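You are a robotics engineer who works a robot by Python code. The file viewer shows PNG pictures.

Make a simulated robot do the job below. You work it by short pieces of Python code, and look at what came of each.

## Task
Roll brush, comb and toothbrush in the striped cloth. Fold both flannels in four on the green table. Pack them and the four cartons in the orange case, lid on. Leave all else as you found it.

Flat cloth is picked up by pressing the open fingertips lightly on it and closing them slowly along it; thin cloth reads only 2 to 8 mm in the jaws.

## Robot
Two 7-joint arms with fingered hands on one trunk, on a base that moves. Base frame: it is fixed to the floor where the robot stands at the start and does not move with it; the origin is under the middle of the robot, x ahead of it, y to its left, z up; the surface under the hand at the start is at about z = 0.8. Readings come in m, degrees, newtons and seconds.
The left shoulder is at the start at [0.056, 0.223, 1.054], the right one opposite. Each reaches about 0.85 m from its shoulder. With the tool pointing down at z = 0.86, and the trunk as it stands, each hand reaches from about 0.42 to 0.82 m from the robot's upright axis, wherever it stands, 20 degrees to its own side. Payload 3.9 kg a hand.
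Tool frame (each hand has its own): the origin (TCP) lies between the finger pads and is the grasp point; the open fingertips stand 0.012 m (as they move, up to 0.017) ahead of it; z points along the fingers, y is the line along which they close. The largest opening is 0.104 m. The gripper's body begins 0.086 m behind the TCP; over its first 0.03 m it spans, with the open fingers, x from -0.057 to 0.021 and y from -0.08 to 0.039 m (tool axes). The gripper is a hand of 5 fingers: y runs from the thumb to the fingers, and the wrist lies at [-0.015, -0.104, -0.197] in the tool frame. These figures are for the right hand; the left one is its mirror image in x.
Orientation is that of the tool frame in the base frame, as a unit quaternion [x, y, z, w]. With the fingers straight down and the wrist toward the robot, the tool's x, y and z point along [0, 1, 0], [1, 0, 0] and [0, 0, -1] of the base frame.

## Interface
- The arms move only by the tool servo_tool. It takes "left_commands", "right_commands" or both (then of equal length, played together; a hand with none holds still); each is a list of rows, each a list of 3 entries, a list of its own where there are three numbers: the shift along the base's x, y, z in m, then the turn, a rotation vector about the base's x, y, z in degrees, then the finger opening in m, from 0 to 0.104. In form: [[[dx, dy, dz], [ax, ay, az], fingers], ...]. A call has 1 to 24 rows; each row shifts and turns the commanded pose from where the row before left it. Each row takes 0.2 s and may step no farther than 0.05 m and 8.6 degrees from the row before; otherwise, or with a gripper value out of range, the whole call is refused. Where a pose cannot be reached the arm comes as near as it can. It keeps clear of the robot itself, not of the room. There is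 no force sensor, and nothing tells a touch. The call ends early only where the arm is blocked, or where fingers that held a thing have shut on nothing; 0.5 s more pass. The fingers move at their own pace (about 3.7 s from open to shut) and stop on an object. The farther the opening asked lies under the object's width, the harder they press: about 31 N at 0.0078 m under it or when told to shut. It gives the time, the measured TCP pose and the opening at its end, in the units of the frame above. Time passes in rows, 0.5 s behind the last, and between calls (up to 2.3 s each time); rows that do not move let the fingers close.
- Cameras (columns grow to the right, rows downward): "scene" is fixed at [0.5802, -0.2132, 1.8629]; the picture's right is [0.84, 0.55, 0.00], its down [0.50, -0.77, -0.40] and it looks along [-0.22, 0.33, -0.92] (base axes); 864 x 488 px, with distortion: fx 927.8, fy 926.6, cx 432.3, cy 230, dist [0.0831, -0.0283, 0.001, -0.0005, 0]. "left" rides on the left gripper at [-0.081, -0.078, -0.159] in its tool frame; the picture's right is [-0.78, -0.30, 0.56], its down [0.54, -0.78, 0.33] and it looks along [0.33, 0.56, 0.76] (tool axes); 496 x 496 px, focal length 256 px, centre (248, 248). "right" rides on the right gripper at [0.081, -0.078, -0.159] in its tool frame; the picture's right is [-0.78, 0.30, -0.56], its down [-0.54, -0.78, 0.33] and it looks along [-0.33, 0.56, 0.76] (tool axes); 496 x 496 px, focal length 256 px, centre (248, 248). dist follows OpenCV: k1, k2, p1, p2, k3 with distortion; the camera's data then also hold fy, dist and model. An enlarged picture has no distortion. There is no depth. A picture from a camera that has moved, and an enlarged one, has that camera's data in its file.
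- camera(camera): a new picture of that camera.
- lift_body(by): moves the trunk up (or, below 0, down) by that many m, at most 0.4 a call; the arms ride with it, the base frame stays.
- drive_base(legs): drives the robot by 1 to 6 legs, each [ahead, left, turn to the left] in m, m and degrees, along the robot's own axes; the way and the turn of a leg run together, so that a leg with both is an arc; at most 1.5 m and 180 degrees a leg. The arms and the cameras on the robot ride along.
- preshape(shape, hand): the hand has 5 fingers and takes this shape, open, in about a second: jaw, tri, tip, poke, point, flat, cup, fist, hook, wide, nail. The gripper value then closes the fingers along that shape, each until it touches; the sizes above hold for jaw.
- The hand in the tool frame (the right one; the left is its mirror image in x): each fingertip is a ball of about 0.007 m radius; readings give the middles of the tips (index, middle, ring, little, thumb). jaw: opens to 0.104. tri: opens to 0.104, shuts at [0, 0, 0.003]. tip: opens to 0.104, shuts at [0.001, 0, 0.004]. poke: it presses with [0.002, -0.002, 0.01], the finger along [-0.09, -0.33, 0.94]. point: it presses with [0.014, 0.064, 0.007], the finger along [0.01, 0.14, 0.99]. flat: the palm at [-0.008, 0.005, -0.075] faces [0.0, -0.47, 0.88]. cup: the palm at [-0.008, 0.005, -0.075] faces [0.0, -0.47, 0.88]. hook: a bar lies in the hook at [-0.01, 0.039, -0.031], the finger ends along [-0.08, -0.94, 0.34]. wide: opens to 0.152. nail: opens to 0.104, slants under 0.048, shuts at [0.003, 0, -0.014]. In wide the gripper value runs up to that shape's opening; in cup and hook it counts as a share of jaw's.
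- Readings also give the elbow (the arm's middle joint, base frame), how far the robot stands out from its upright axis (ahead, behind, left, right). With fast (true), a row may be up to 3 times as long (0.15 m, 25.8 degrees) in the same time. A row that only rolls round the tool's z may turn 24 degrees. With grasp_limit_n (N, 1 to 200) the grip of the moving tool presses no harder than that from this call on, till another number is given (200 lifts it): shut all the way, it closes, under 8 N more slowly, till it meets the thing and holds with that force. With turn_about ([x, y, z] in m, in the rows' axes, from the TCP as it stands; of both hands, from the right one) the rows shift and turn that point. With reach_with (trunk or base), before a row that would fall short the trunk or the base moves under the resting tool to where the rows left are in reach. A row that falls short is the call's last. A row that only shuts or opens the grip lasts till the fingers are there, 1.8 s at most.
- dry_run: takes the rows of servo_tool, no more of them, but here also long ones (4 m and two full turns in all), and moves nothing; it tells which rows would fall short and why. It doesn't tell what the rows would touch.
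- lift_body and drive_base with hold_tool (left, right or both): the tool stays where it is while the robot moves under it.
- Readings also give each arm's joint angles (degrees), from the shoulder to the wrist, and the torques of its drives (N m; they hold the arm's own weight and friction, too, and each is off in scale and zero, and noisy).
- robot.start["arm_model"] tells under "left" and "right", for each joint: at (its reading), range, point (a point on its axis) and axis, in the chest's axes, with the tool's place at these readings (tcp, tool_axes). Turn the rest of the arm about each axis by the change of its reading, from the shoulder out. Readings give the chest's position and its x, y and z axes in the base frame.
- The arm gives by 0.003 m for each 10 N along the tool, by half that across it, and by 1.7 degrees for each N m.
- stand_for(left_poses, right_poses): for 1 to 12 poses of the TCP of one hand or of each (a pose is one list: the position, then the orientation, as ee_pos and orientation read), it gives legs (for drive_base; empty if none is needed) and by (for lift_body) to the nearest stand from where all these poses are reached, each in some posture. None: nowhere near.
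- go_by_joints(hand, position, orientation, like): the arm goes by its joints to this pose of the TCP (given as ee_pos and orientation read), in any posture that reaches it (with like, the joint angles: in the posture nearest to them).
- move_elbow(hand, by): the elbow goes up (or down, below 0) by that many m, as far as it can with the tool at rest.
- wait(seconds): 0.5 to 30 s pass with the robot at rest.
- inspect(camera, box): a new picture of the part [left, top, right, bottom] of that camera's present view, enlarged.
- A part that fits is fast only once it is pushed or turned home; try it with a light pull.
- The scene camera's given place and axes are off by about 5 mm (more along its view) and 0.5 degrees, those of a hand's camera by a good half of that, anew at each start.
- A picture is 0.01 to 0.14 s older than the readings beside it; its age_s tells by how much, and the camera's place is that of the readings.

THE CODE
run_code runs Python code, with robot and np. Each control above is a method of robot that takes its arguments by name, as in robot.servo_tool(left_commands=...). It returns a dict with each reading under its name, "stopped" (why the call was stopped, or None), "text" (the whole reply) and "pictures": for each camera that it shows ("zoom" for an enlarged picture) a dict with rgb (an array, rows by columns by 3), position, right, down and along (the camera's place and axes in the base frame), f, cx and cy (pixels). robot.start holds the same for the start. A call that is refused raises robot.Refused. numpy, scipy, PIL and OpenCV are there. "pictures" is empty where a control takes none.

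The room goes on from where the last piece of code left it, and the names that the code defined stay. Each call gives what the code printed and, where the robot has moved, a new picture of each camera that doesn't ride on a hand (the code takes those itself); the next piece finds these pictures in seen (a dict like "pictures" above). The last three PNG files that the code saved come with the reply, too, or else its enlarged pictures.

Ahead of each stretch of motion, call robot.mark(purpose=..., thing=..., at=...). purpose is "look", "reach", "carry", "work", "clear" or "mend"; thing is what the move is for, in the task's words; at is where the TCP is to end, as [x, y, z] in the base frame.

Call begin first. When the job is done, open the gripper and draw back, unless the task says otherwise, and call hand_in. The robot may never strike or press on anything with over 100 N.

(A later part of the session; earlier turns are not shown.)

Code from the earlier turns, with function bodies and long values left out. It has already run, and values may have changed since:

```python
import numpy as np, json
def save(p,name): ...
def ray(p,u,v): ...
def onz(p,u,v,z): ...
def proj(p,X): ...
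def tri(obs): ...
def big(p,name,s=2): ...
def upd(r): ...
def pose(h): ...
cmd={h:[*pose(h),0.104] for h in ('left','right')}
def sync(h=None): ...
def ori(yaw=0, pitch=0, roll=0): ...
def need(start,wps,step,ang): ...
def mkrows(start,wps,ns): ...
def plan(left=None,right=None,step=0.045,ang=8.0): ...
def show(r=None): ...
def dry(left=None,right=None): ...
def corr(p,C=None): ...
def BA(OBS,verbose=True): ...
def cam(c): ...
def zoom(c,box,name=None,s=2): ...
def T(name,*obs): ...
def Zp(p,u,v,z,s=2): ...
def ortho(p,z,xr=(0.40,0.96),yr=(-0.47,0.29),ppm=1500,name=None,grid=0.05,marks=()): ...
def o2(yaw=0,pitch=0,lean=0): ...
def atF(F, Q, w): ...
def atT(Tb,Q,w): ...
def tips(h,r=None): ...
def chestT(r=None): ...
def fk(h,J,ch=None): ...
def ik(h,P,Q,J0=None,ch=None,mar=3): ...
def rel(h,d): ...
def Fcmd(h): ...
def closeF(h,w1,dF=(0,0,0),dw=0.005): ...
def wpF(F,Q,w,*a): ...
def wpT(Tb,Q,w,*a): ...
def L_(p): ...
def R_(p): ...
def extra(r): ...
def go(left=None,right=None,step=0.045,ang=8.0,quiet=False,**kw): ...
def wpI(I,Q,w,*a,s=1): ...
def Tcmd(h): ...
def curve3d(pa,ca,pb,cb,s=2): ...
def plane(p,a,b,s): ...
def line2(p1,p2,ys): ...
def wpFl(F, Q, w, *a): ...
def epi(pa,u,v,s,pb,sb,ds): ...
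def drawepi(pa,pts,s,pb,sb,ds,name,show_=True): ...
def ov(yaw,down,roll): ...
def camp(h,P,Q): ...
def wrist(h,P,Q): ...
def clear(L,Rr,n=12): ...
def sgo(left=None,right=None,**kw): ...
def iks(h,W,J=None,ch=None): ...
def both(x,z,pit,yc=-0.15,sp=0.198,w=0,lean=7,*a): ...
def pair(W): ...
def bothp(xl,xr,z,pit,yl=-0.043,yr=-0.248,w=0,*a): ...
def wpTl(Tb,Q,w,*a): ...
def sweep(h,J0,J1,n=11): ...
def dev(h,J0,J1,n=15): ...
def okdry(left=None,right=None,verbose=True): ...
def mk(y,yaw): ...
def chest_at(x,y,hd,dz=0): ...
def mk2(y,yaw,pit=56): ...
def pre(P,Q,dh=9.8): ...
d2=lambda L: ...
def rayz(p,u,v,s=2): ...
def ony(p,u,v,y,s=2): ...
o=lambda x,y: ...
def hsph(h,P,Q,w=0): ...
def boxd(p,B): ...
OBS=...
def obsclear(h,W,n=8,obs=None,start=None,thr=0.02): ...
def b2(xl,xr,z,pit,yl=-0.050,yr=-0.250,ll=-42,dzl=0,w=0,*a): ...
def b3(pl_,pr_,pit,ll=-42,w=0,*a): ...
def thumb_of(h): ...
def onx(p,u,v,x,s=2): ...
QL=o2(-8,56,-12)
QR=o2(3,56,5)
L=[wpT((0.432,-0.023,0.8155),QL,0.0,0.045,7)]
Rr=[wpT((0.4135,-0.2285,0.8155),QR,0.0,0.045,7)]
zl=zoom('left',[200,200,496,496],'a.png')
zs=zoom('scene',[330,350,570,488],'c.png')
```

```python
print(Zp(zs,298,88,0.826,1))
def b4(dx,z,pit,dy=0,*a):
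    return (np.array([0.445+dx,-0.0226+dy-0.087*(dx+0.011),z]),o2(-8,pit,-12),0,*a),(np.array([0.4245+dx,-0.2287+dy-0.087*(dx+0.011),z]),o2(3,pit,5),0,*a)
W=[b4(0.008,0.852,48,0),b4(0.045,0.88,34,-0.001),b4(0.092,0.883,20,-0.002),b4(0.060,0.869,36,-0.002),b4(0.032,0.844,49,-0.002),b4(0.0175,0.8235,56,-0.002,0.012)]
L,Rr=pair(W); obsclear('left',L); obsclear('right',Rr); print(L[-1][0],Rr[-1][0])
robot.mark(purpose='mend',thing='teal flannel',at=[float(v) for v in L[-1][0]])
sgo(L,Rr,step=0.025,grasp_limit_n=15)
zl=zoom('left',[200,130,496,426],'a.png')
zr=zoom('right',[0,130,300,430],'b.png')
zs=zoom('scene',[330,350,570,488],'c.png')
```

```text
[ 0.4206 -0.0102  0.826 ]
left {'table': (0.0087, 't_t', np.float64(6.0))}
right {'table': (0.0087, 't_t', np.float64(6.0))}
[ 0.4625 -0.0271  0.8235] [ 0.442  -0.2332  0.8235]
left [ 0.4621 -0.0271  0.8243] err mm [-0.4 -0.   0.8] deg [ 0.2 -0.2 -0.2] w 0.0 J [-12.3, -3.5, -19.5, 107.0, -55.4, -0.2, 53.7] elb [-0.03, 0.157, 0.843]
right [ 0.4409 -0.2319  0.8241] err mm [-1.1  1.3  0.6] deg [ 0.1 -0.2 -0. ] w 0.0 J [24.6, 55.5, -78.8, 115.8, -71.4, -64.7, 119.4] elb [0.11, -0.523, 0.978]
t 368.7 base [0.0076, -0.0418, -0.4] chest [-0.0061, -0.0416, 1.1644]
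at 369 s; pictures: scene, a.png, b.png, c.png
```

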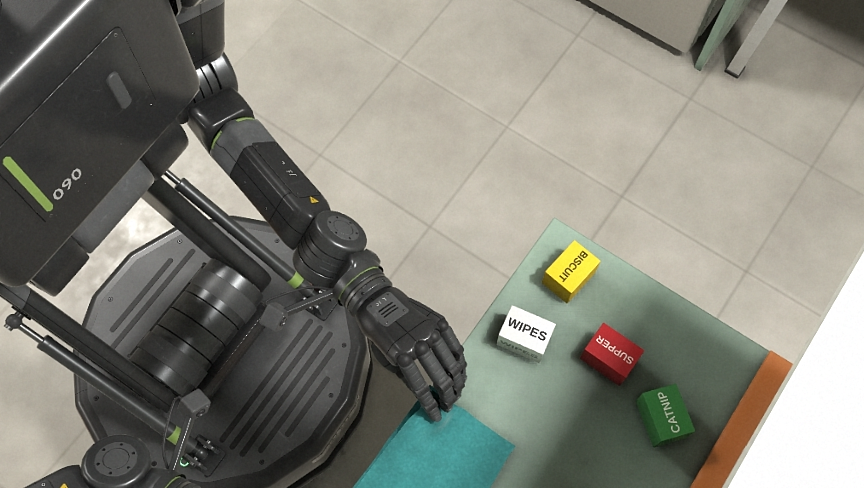

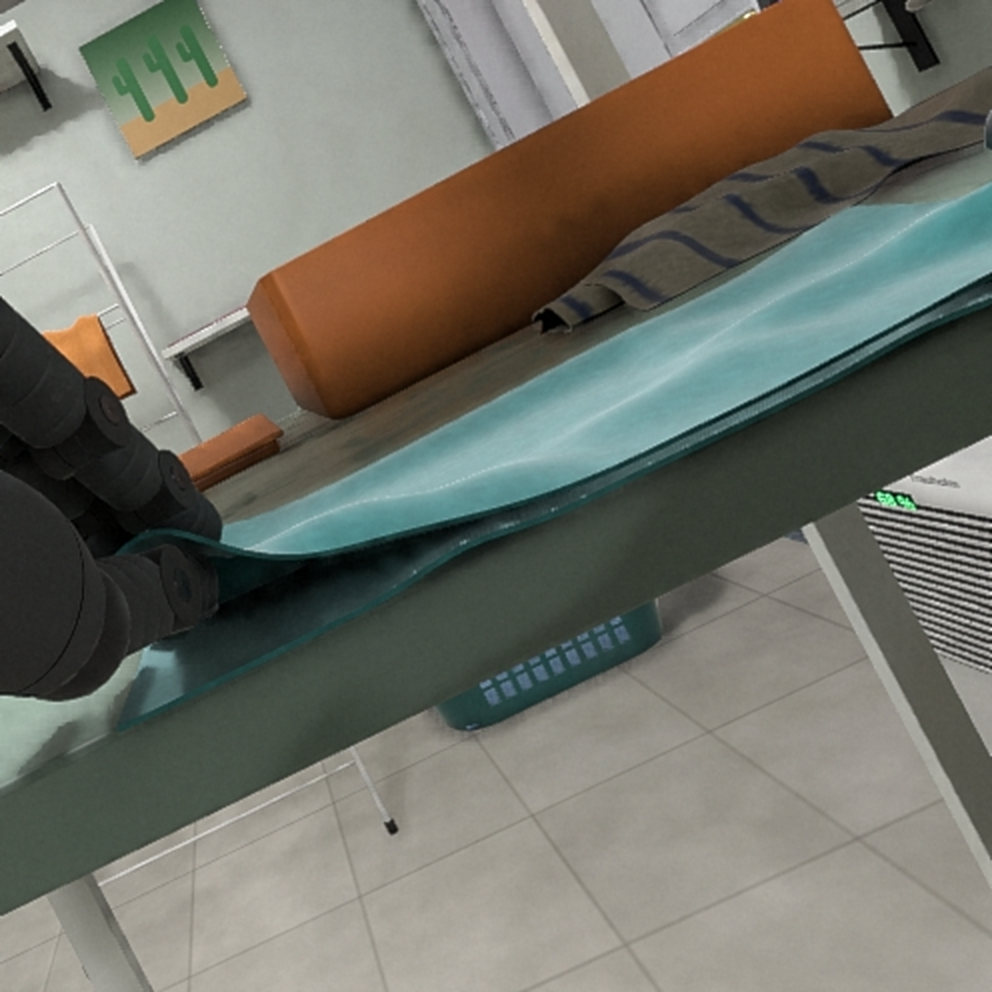

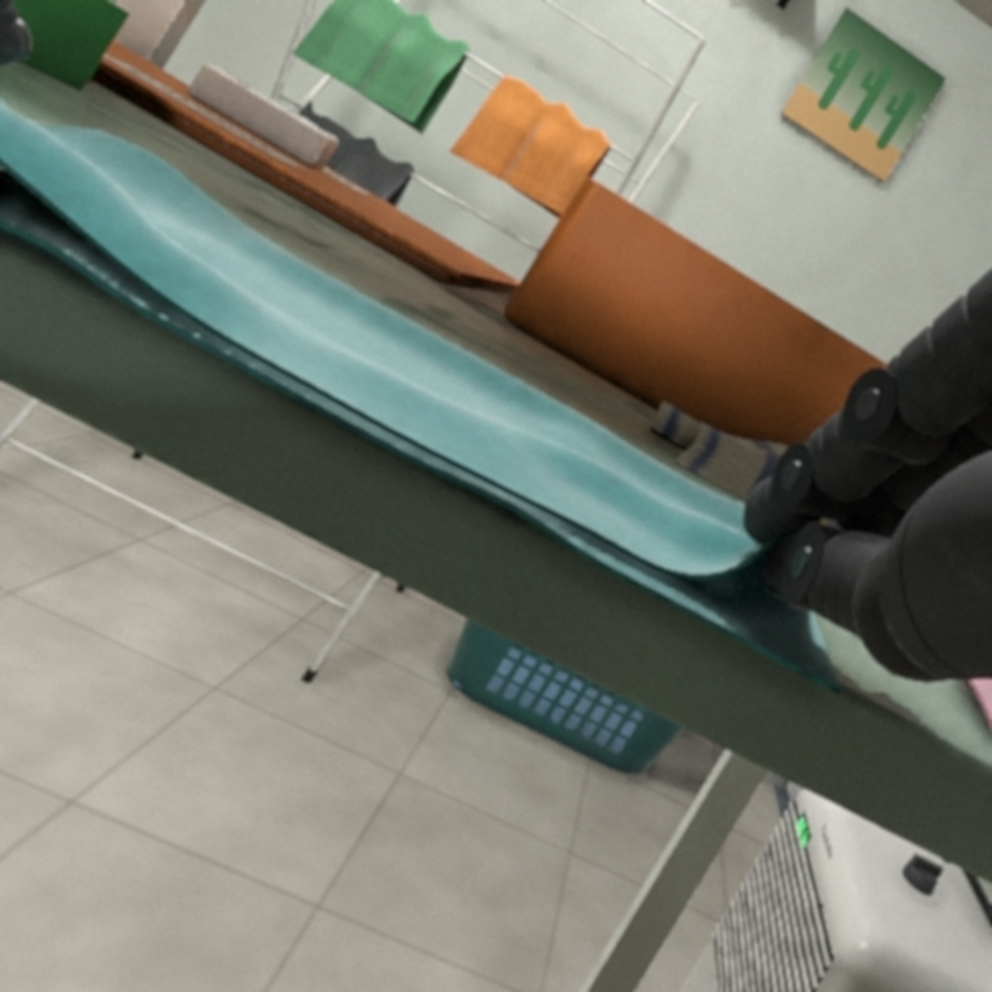

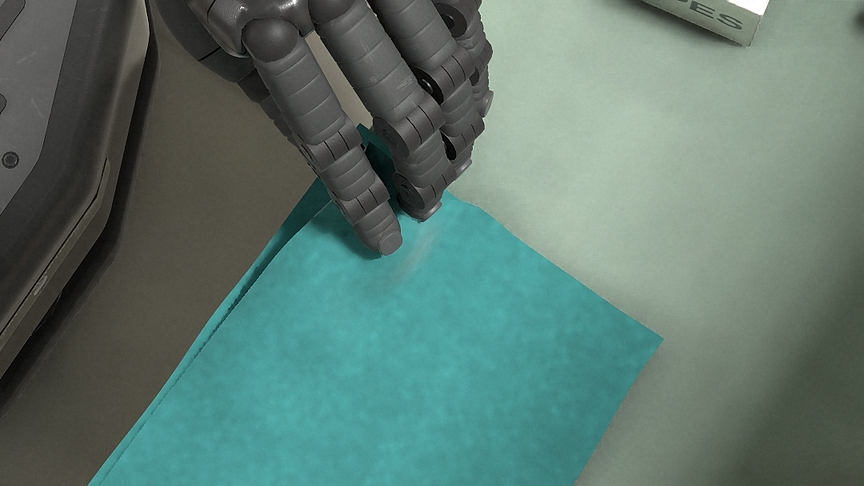

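```python
TL_,TR_=thumb_of('left'),thumb_of('right'); QL,QR=cmd['left'][1],cmd['right'][1]
L=[wpT(TL_+[0,0,-0.003],QL,0.026,0.045,5),wpT(TL_+[-0.026,0.003,-0.004],QL,0.032,0.012),wpT((0.408,-0.035,0.812),o2(-14,55,-12),0.042,0.02)]
Rr=[wpT(TR_+[0,0,-0.003],QR,0.026,0.045,5),wpT(TR_+[-0.026,-0.002,-0.004],QR,0.032,0.012),wpT((0.398,-0.246,0.822),o2(10,52,5),0.042,0.02)]
L2=[wpT((0.395,-0.10,0.80),o2(-22,55,-4),0.055)]
R2=[((0.425,-0.285,0.895),o2(38,34,4),0.056)]
obsclear('left',L+L2); obsclear('right',Rr+R2); clear(L+L2,Rr+R2); iks('left',L+L2); iks('right',Rr+R2)
robot.mark(purpose='clear',thing='teal flannel',at=[float(v) for v in L2[-1][0]])
sgo(L+L2,Rr+R2,grasp_limit_n=15)
zl=zoom('left',[200,130,496,426],'a.png')
pr=cam('right'); big(pr,'b.png')
zs=zoom('scene',[330,350,570,488],'c.png')
```

```text
left {'table': (0.0051, 't_t', np.float64(1.71))}
right {'table': (0.0056, 't_t', np.float64(1.14))}
least gap (np.float64(0.08), 'cam', 'cam', 1.0) largest TCP distance 0.210
left [ 0.47  -0.028  0.831] [-10.  -2. -21. 107. -54.  -3.  54.] 0.0 0.0 elb [-0.02  0.16  0.84] wr [0.26 0.06 0.85]
left [ 0.445 -0.025  0.833] [-15.  -2. -21. 111. -55.  -2.  54.] 0.0 0.0 elb [-0.05  0.16  0.85] wr [0.24 0.06 0.85]
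left [ 0.421 -0.038  0.837] [-14.   7. -27. 114. -50.  -6.  55.] 0.0 0.0 elb [-0.04  0.21  0.85] wr [0.23 0.07 0.86]
left [ 0.411 -0.106  0.83 ] [-14.  -3. -32. 109. -58.  -5.  49.] 0.0 0.0 elb [-0.04  0.15  0.85] wr [0.22 0.   0.86]
right [ 0.449 -0.233  0.831] [ 26.  56. -78. 116. -69. -63. 118.] 0.0 0.0 elb [ 0.11 -0.53  0.98] wr [ 0.23 -0.28  0.85]
right [ 0.425 -0.235  0.833] [ 23.  57. -79. 119. -72. -66. 118.] 0.0 0.0 elb [ 0.1  -0.53  0.98] wr [ 0.21 -0.28  0.86]
right [ 0.413 -0.244  0.846] [ 25.  66. -80. 124. -70. -57. 122.] 0.0 0.0 elb [ 0.09 -0.56  1.02] wr [ 0.2  -0.31  0.88]
right [ 0.425 -0.285  0.895] [  6.  80. -30. 121. -48.   4. 117.] 0.0 0.0 elb [ 0.05 -0.59  1.1 ] wr [ 0.29 -0.43  1.  ]
left [ 0.4112 -0.1071  0.831 ] err mm [ 0.  -0.8  1. ] deg [-0.  -0.2  0.1] w 0.0541 J [0.5, 13.8, -51.3, 109.1, -75.2, -28.6, 82.2] elb [0.037, 0.246, 0.841]
right [ 0.4243 -0.2834  0.8959] err mm [-0.7  1.6  0.9] deg [ 0.1 -0.2 -0.2] w 0.0536 J [-2.7, 77.5, -20.5, 121.6, -66.7, 6.3, 133.7] elb [0.042, -0.582, 1.084]
t 374.0 base [0.0076, -0.0417, -0.4] chest [-0.0061, -0.0417, 1.1646]
at 374 s; pictures: scene, a.png, b.png, c.png
```

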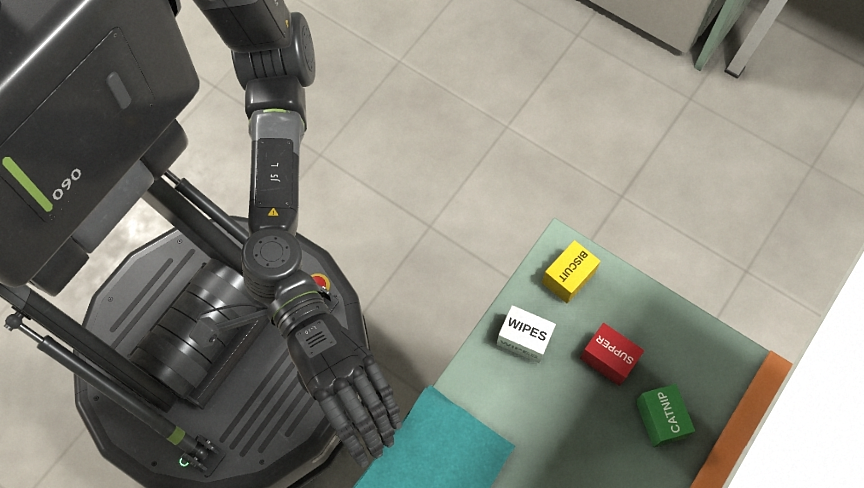

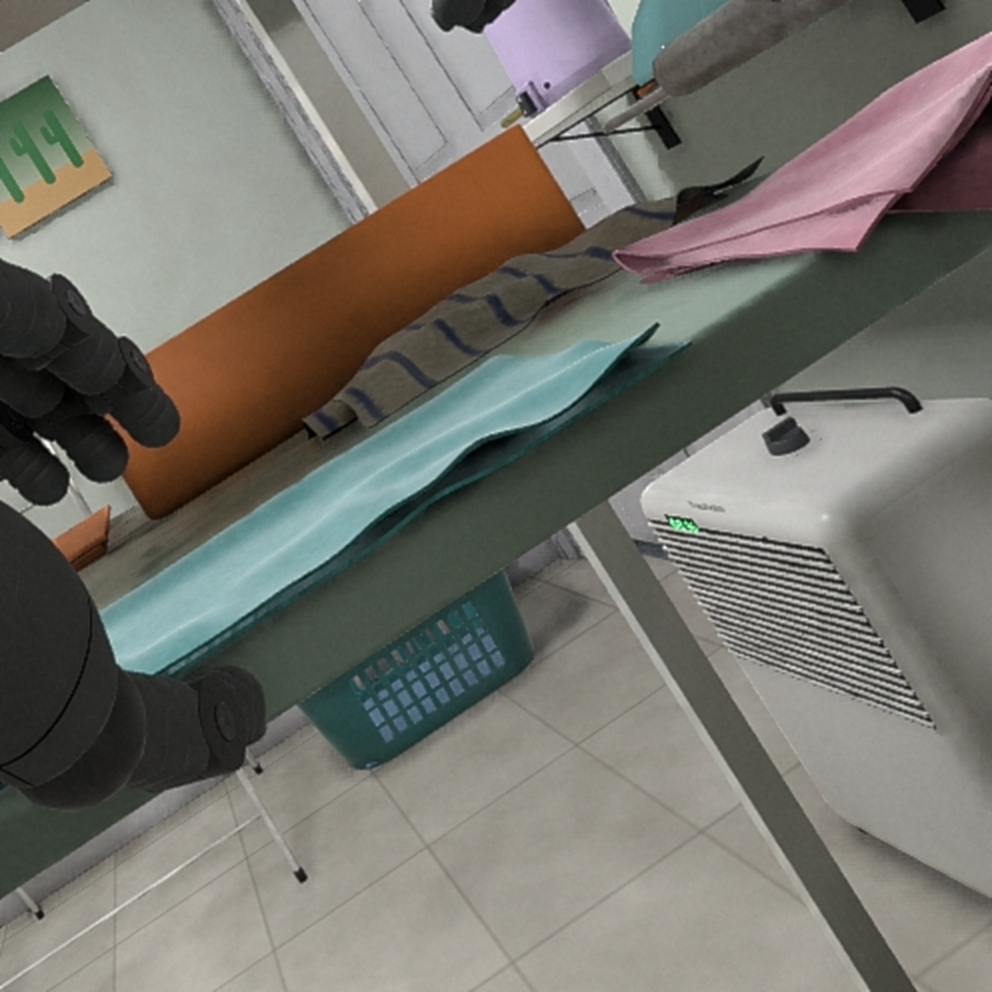

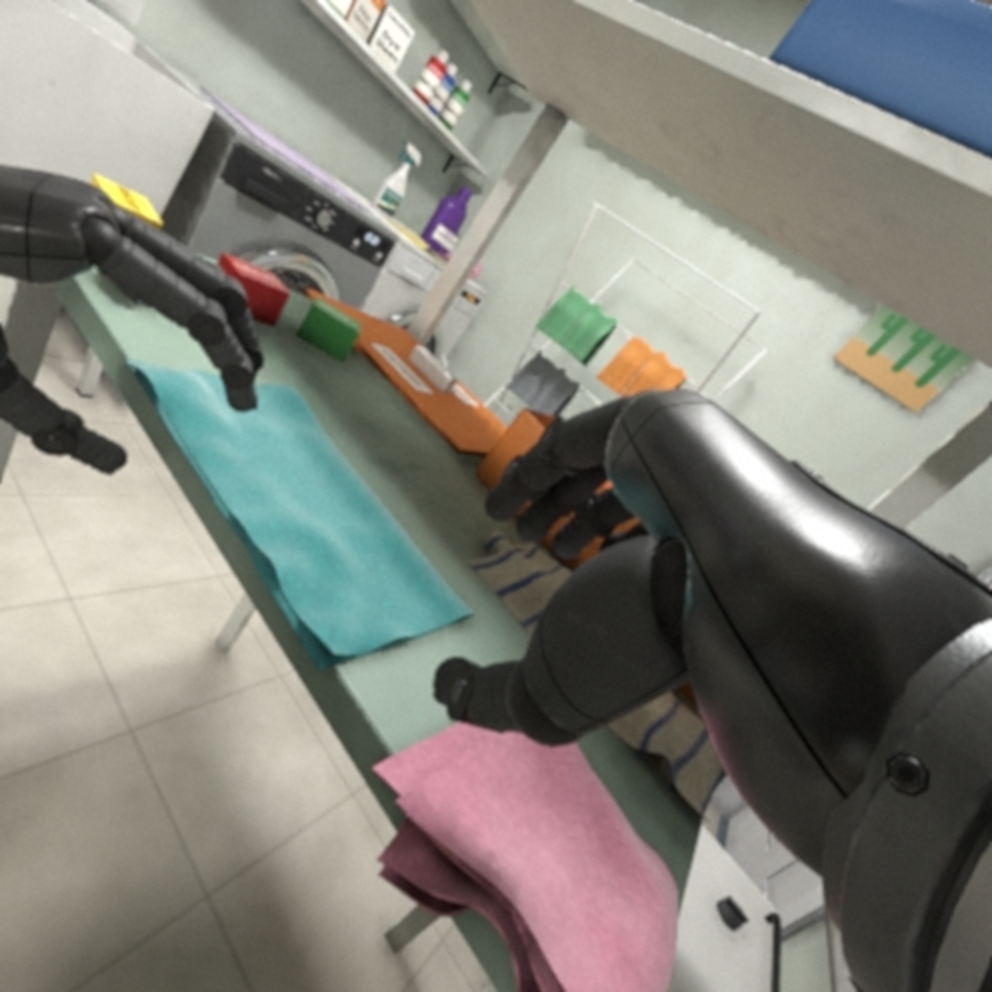

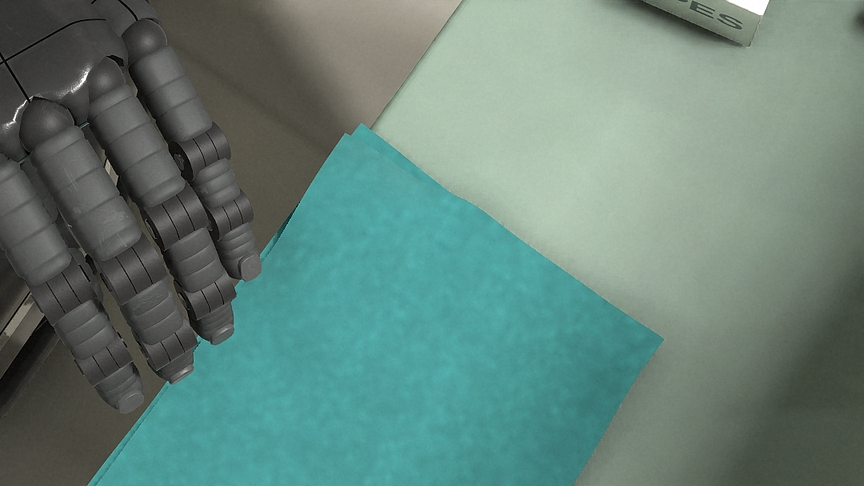

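```python
zr=zoom('right',[120,260,260,400],'a.png')
cBR=T('near right',(zl,690,343,2),(pr,320,670,2))
cFR=Zp(pr,472,613,0.803); cFL=Zp(zs,663,340,0.804,1); cNL=Zp(zs,360,124,0.801,1)
print(cFR,cFL,cNL, Zp(pr,334,664,0.801))
print('pink left edge',Zp(pr,374,768,0.8),Zp(pr,455,725,0.808),Zp(zl,615,254,0.81),Zp(zl,645,280,0.802))
```

```text
near right [ 0.4247 -0.2492  0.8019] [[1.6, 0.3], [0.4, -0.7]]
[ 0.5498 -0.2561  0.803 ] [ 0.5591 -0.0101  0.804 ] [ 0.4403 -0.0042  0.801 ] [ 0.4332 -0.2494  0.801 ]
pink left edge [ 0.4196 -0.2986  0.8   ] [ 0.465  -0.3063  0.808 ] [ 0.579  -0.3483  0.81  ] [ 0.5314 -0.3209  0.802 ]
at 374 s; pictures: a.png
```

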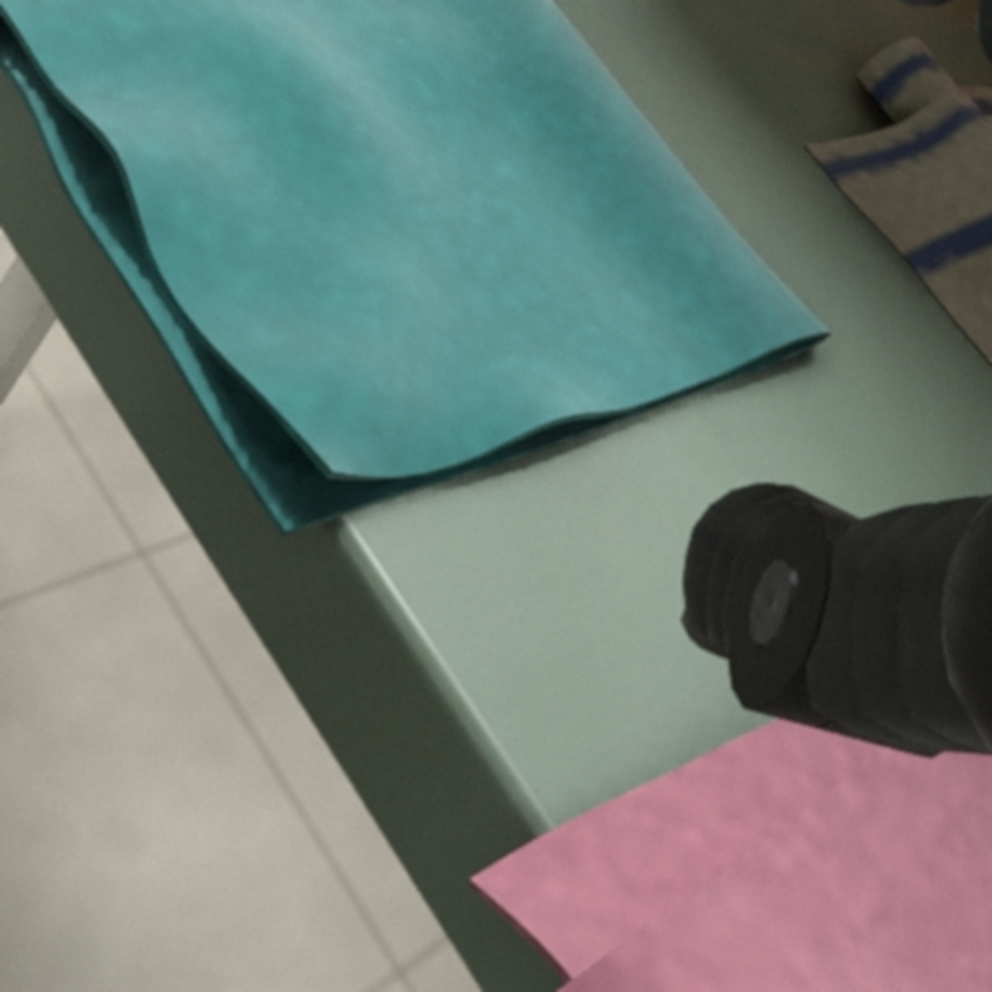

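```python
xe=lambda y:0.4446+0.0385*(y-0.015)
QL=o2(-25,55,0); y=-0.229
L=[wpT((0.405,-0.19,0.782),QL,0.06),wpT((xe(y)-0.0095,y,0.777),QL,0.06,0.025),wpT((xe(y)-0.008,y,0.799),QL,0.052,0.011),wpT((xe(y)-0.004,y,0.807),QL,0.046,0.01),wpT((xe(y)+0.004,y-0.001,0.8098),QL,0.04,0.008)]
obsclear('left',L); clear(L,None); iks('left',L)
robot.mark(purpose='reach',thing='teal flannel',at=[float(v) for v in L[-1][0]])
sgo(L,None,grasp_limit_n=15)
zl=zoom('left',[200,200,400,400],'a.png')
zr=zoom('right',[70,230,260,420],'b.png')
print(tips('left'))
```

```text
left {'table': (0.0003, 't_t', np.float64(3.57))}
least gap (np.float64(0.032), 'idx', 'tip', 5.0) largest TCP distance 0.183
left [ 0.422 -0.198  0.814] [  6.  -0. -57.  93. -84. -32.  85.] 0.0 0.0 elb [0.06 0.16 0.84] wr [ 0.23 -0.09  0.84]
left [ 0.443 -0.237  0.809] [ 10.  -6. -58.  83. -87. -33.  89.] 0.0 0.0 elb [0.09 0.13 0.84] wr [ 0.25 -0.13  0.84]
left [ 0.442 -0.236  0.828] [ 10.  -7. -57.  87. -82. -33.  82.] 0.0 0.0 elb [0.08 0.13 0.84] wr [ 0.25 -0.13  0.86]
left [ 0.445 -0.235  0.833] [ 10.  -7. -56.  88. -80. -32.  80.] 0.0 0.0 elb [0.09 0.13 0.84] wr [ 0.25 -0.13  0.86]
left [ 0.451 -0.236  0.834] [ 11.  -7. -56.  87. -80. -32.  80.] 0.0 0.0 elb [0.09 0.12 0.85] wr [ 0.26 -0.13  0.86]
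left [ 0.4453 -0.2365  0.8341] err mm [-5.7 -1.   0.5] deg [ 0.   0.6 -0.1] w 0.05 J [19.5, -1.9, -67.3, 87.8, -70.8, -43.6, 83.0] elb [0.138, 0.153, 0.852]
right [ 0.4237 -0.2838  0.8959] err mm [-1.3  1.2  0.9] deg [ 0.2 -0.4 -0.3] w 0.0536 J [-2.3, 77.5, -20.8, 121.5, -66.7, 6.3, 133.7] elb [0.042, -0.581, 1.083]
t 376.2 base [0.0074, -0.0417, -0.4] chest [-0.0077, -0.042, 1.1641]
[[ 0.4605 -0.2501  0.8546]
 [ 0.4687 -0.2354  0.8569]
 [ 0.4715 -0.218   0.8563]
 [ 0.4696 -0.2015  0.8644]
 [ 0.4266 -0.2312  0.8012]]
at 378 s; pictures: scene, a.png, b.png
```

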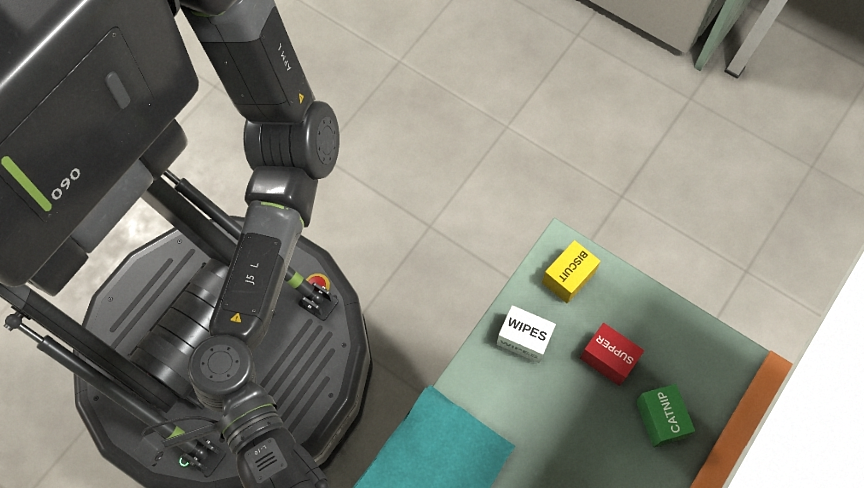

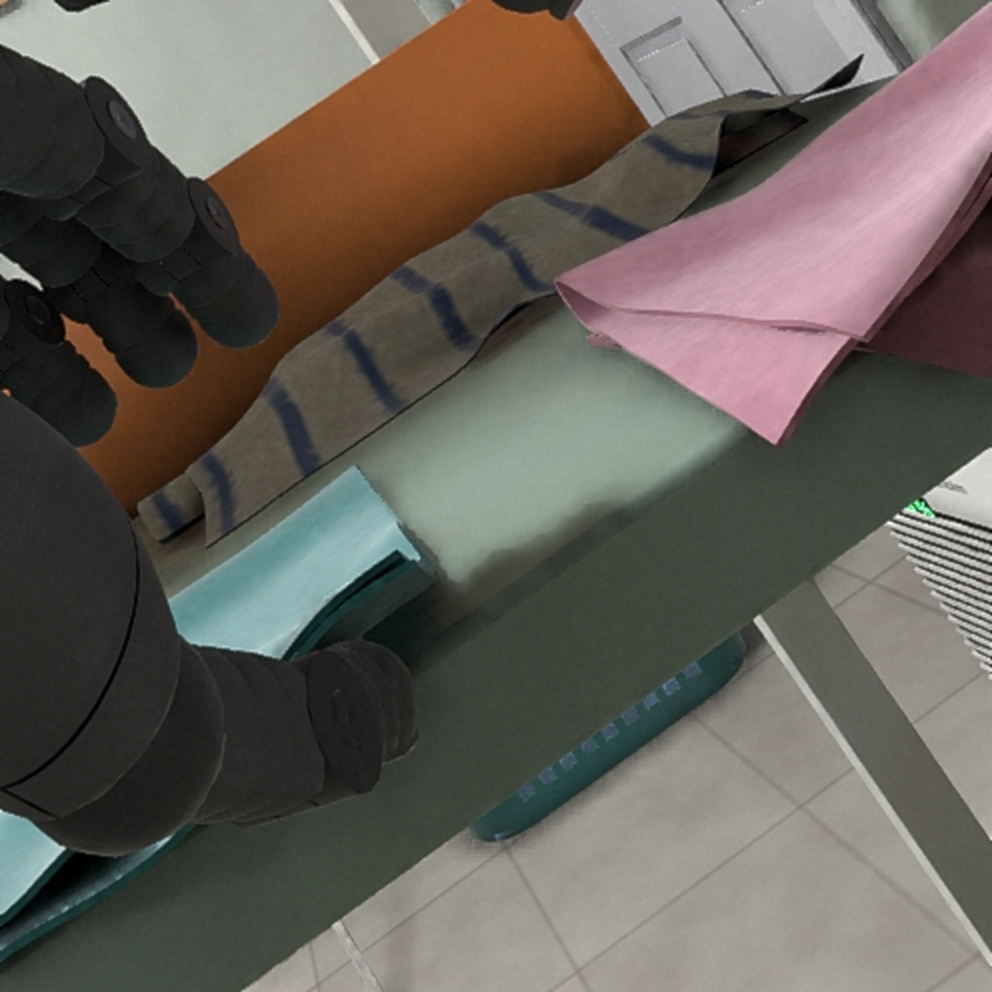

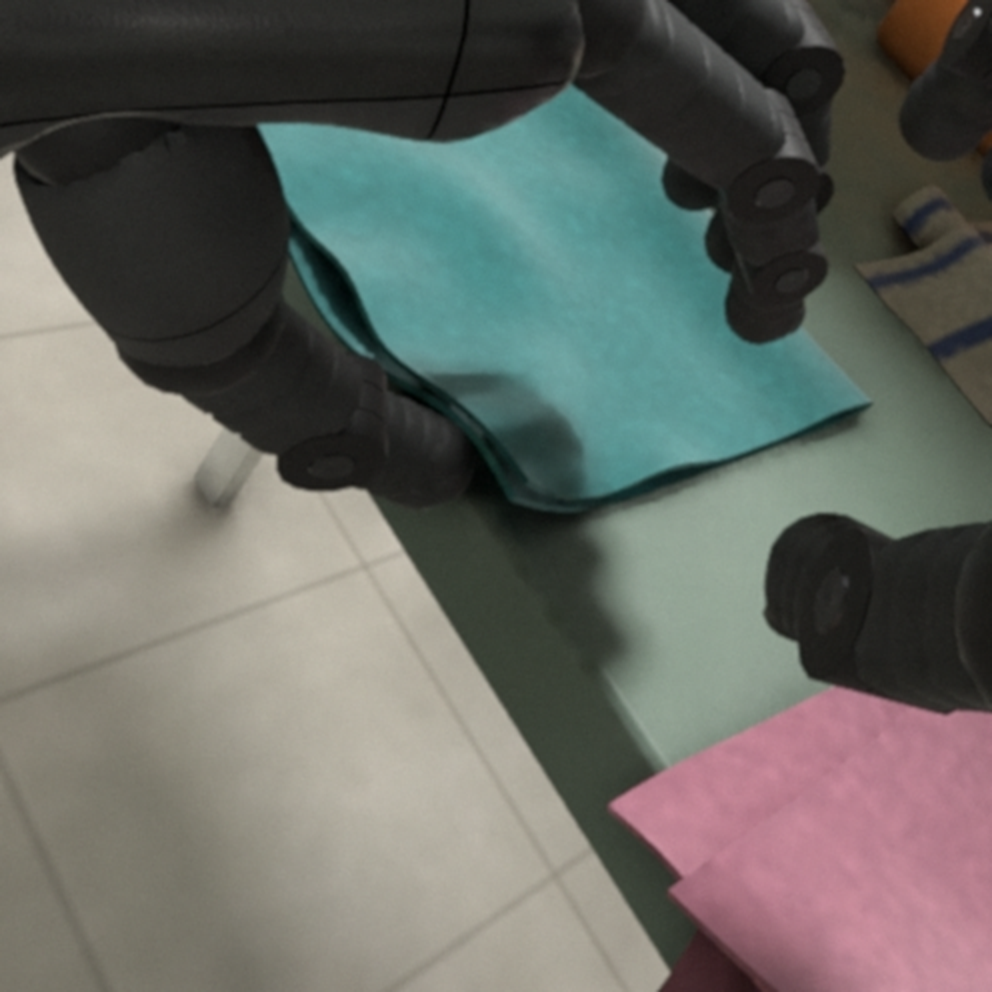

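```python
y=-0.230
L=[wpT((0.4272,y,0.8055),QL,0.04,0.006),wpT((0.4305,y,0.809),QL,0.04,0.01),wpT((0.435,y,0.8105),QL,0.04,0.01),wpT((0.441,y,0.8108),QL,0.04,0.006)]
go(L,None,grasp_limit_n=15)
zl=zoom('left',[200,200,400,400],'a.png')
zr=zoom('right',[70,230,260,420],'b.png')
print(tips('left'))
```

```text
left [ 0.4527 -0.2354  0.8361] err mm [-0.1  0.1  1.5] deg [ 0.2 -0.2  0.1] w 0.0409 J [22.6, -0.9, -70.2, 87.3, -69.8, -46.2, 85.3] elb [0.154, 0.158, 0.857]
right [ 0.4253 -0.2838  0.8951] err mm [0.3 1.2 0.1] deg [ 0.1 -0.2 -0.2] w 0.0536 J [-2.4, 77.6, -20.8, 121.7, -66.7, 6.2, 133.8] elb [0.043, -0.582, 1.0841]
t 382.2 base [0.0076, -0.0417, -0.4] chest [-0.0052, -0.0424, 1.1638]
[[ 0.4665 -0.2487  0.8562]
 [ 0.4754 -0.2337  0.8571]
 [ 0.4785 -0.2182  0.8588]
 [ 0.4773 -0.2     0.8676]
 [ 0.4408 -0.2292  0.8116]]
at 382 s; pictures: scene, a.png, b.png
```

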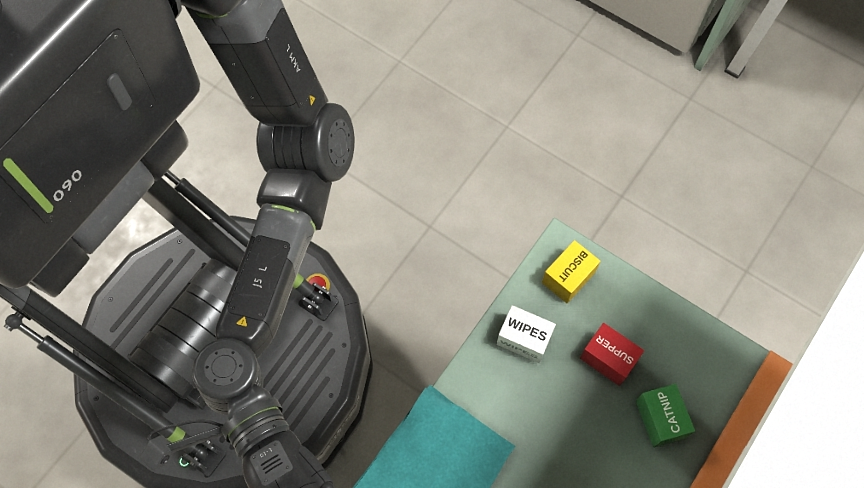

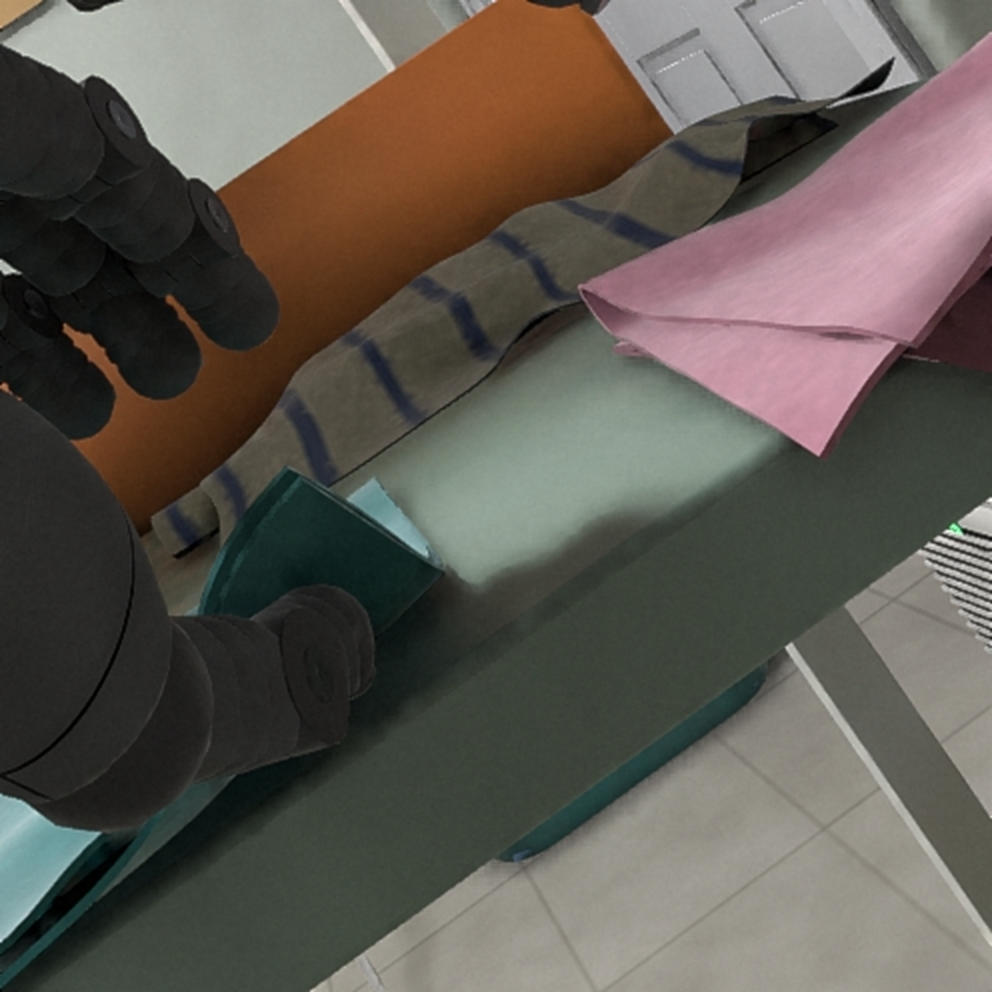

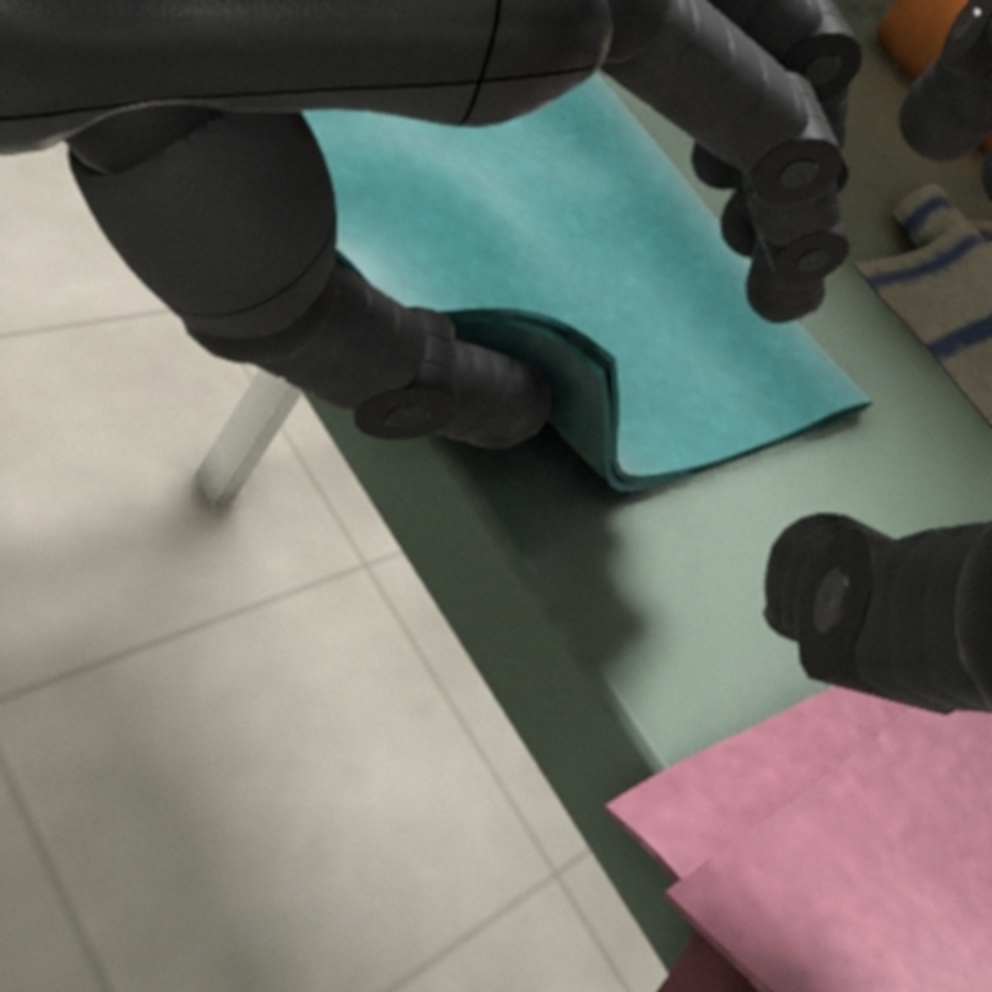

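```python
robot.mark(purpose='work',thing='teal flannel',at=[0.442,-0.222,0.852])
L=[wpT((0.4395,-0.2305,0.8112),o2(-25,48,0),0.0,0.045,8)]
go(L,None,grasp_limit_n=15)
zl=zoom('left',[200,200,400,400],'a.png')
zr=zoom('right',[70,230,260,420],'b.png')
print(tips('left'))
```

```text
left [ 0.4415 -0.231   0.8196] err mm [-0.2  0.5  1.2] deg [-0.  -0.4 -0. ] w 0.0 J [21.2, -0.6, -69.3, 90.3, -59.5, -47.4, 75.6] elb [0.147, 0.16, 0.854]
right [ 0.4253 -0.2838  0.8952] err mm [0.3 1.2 0.2] deg [ 0.1 -0.2 -0.2] w 0.0536 J [-2.4, 77.6, -20.8, 121.7, -66.7, 6.2, 133.8] elb [0.043, -0.582, 1.0841]
t 384.3 base [0.0076, -0.0418, -0.4] chest [-0.0053, -0.0424, 1.1638]
[[ 0.4444 -0.2382  0.8214]
 [ 0.45   -0.2226  0.8166]
 [ 0.453  -0.2055  0.8196]
 [ 0.4519 -0.1892  0.8291]
 [ 0.4379 -0.2293  0.8097]]
at 384 s; pictures: scene, a.png, b.png
```

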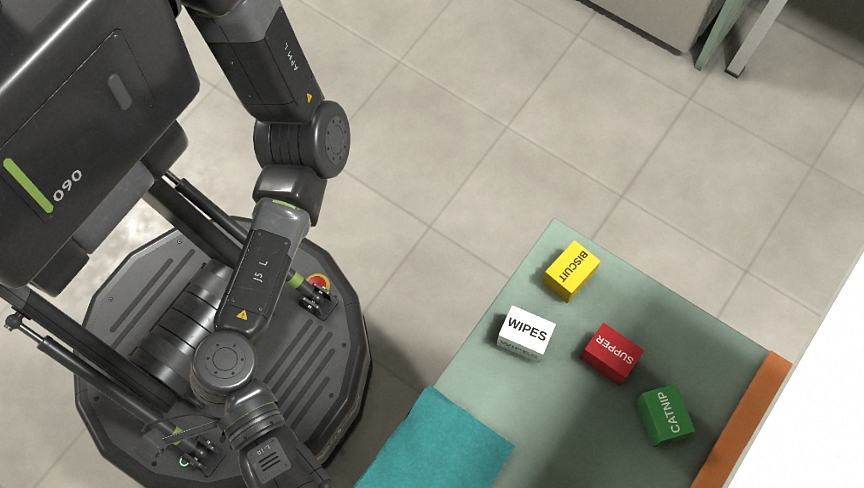

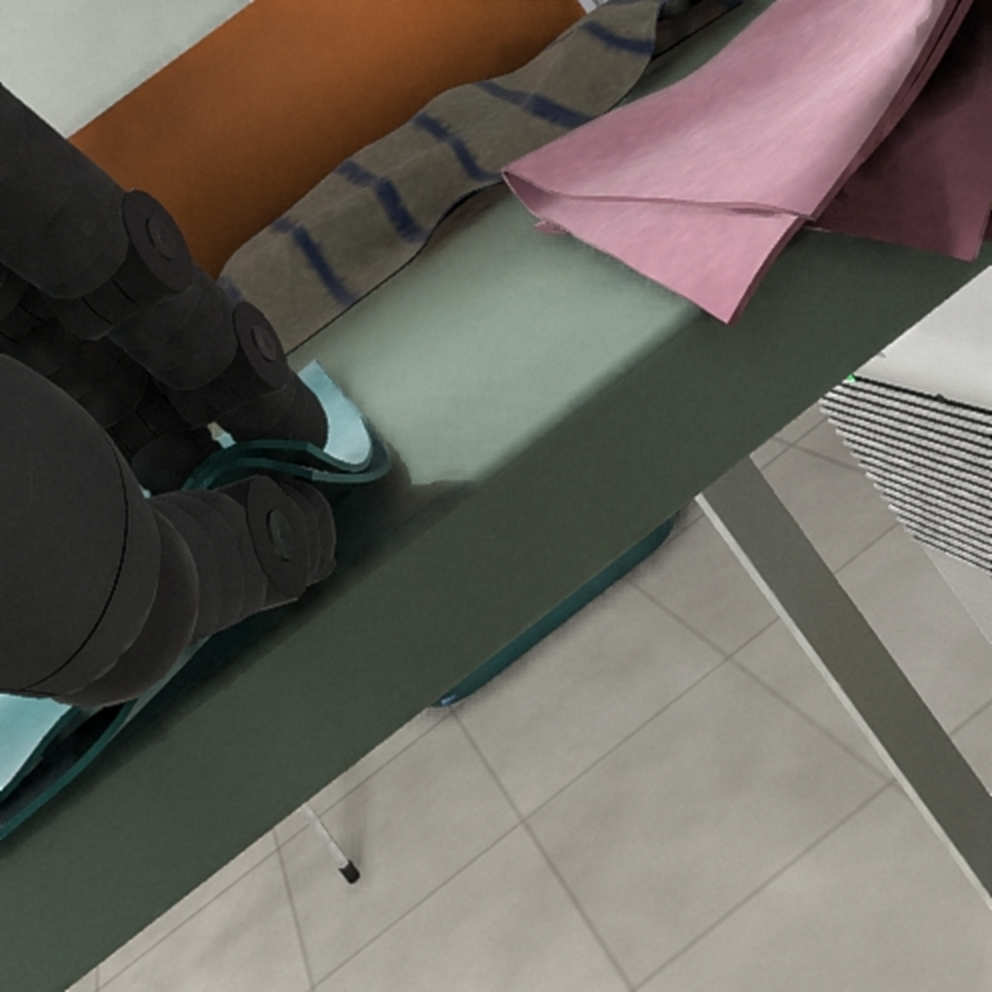

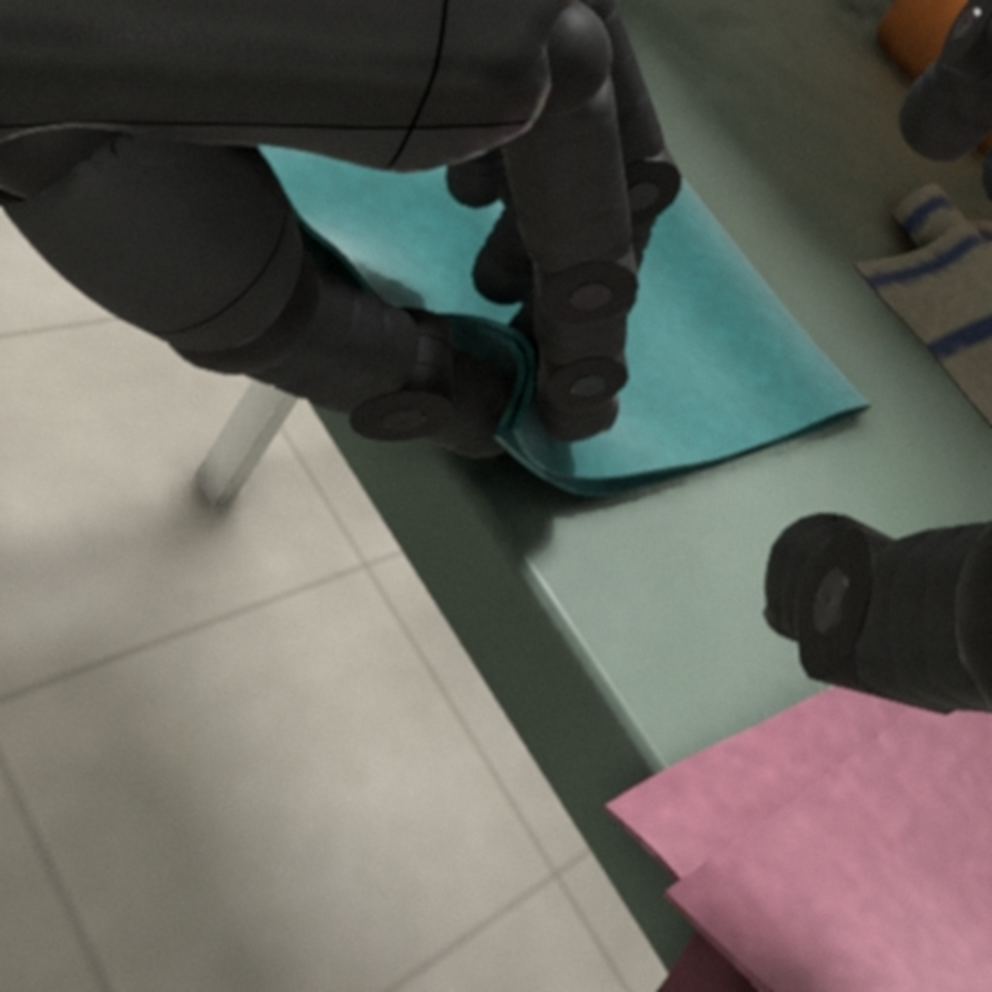

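```python
L=[((0.4435,-0.222,0.854),o2(-25,68,0),0.0)]
Rr=[((0.478,-0.302,0.872),o2(80,28,0),0.056)]
OBS['pink']=((0.475,-0.375,0.81),(0.065,0.07,0.018),0)
obsclear('right',Rr); clear(L,Rr); iks('left',L); iks('right',Rr)
robot.mark(purpose='reach',thing='teal flannel',at=[0.482,-0.205,0.83])
sgo(L,Rr,grasp_limit_n=15)
zl=zoom('left',[200,130,460,390],'a.png')
zr=zoom('right',[100,170,360,430],'b.png')
print(tips('right'))
```

```text
right {'pink': (0.0175, 't_t', np.float64(1.0))}
least gap (np.float64(0.039), 'idx', 'tip', 0.09) largest TCP distance 0.091
left [ 0.444 -0.222  0.854] [ 27.   3. -79.  85. -86. -55. 105.] 0.0 0.0 elb [0.17 0.18 0.87] wr [ 0.25 -0.11  0.83]
right [ 0.478 -0.302  0.872] [ 36.  52. -31.  80. -59.  73. 101.] 0.0 0.0 elb [ 0.16 -0.52  1.  ] wr [ 0.46 -0.49  1.  ]
left [ 0.4438 -0.2215  0.8549] err mm [0.3 0.5 0.9] deg [0.  0.  0.1] w 0.0 J [22.7, 2.0, -74.0, 85.3, -90.5, -50.2, 104.0] elb [0.154, 0.174, 0.857]
right [ 0.4781 -0.2991  0.8733] err mm [0.1 2.9 1.3] deg [ 0.2 -0.1  0. ] w 0.0536 J [34.2, 50.8, -27.5, 80.6, -61.1, 74.7, 101.7] elb [0.159, -0.512, 0.99]
t 386.9 base [0.0076, -0.0418, -0.4] chest [-0.0045, -0.0422, 1.1642]
[[ 0.4777 -0.2659  0.8867]
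 [ 0.4951 -0.2679  0.8857]
 [ 0.511  -0.2718  0.8911]
 [ 0.5256 -0.2798  0.9014]
 [ 0.4732 -0.3299  0.8535]]
at 388 s; pictures: scene, a.png, b.png
```

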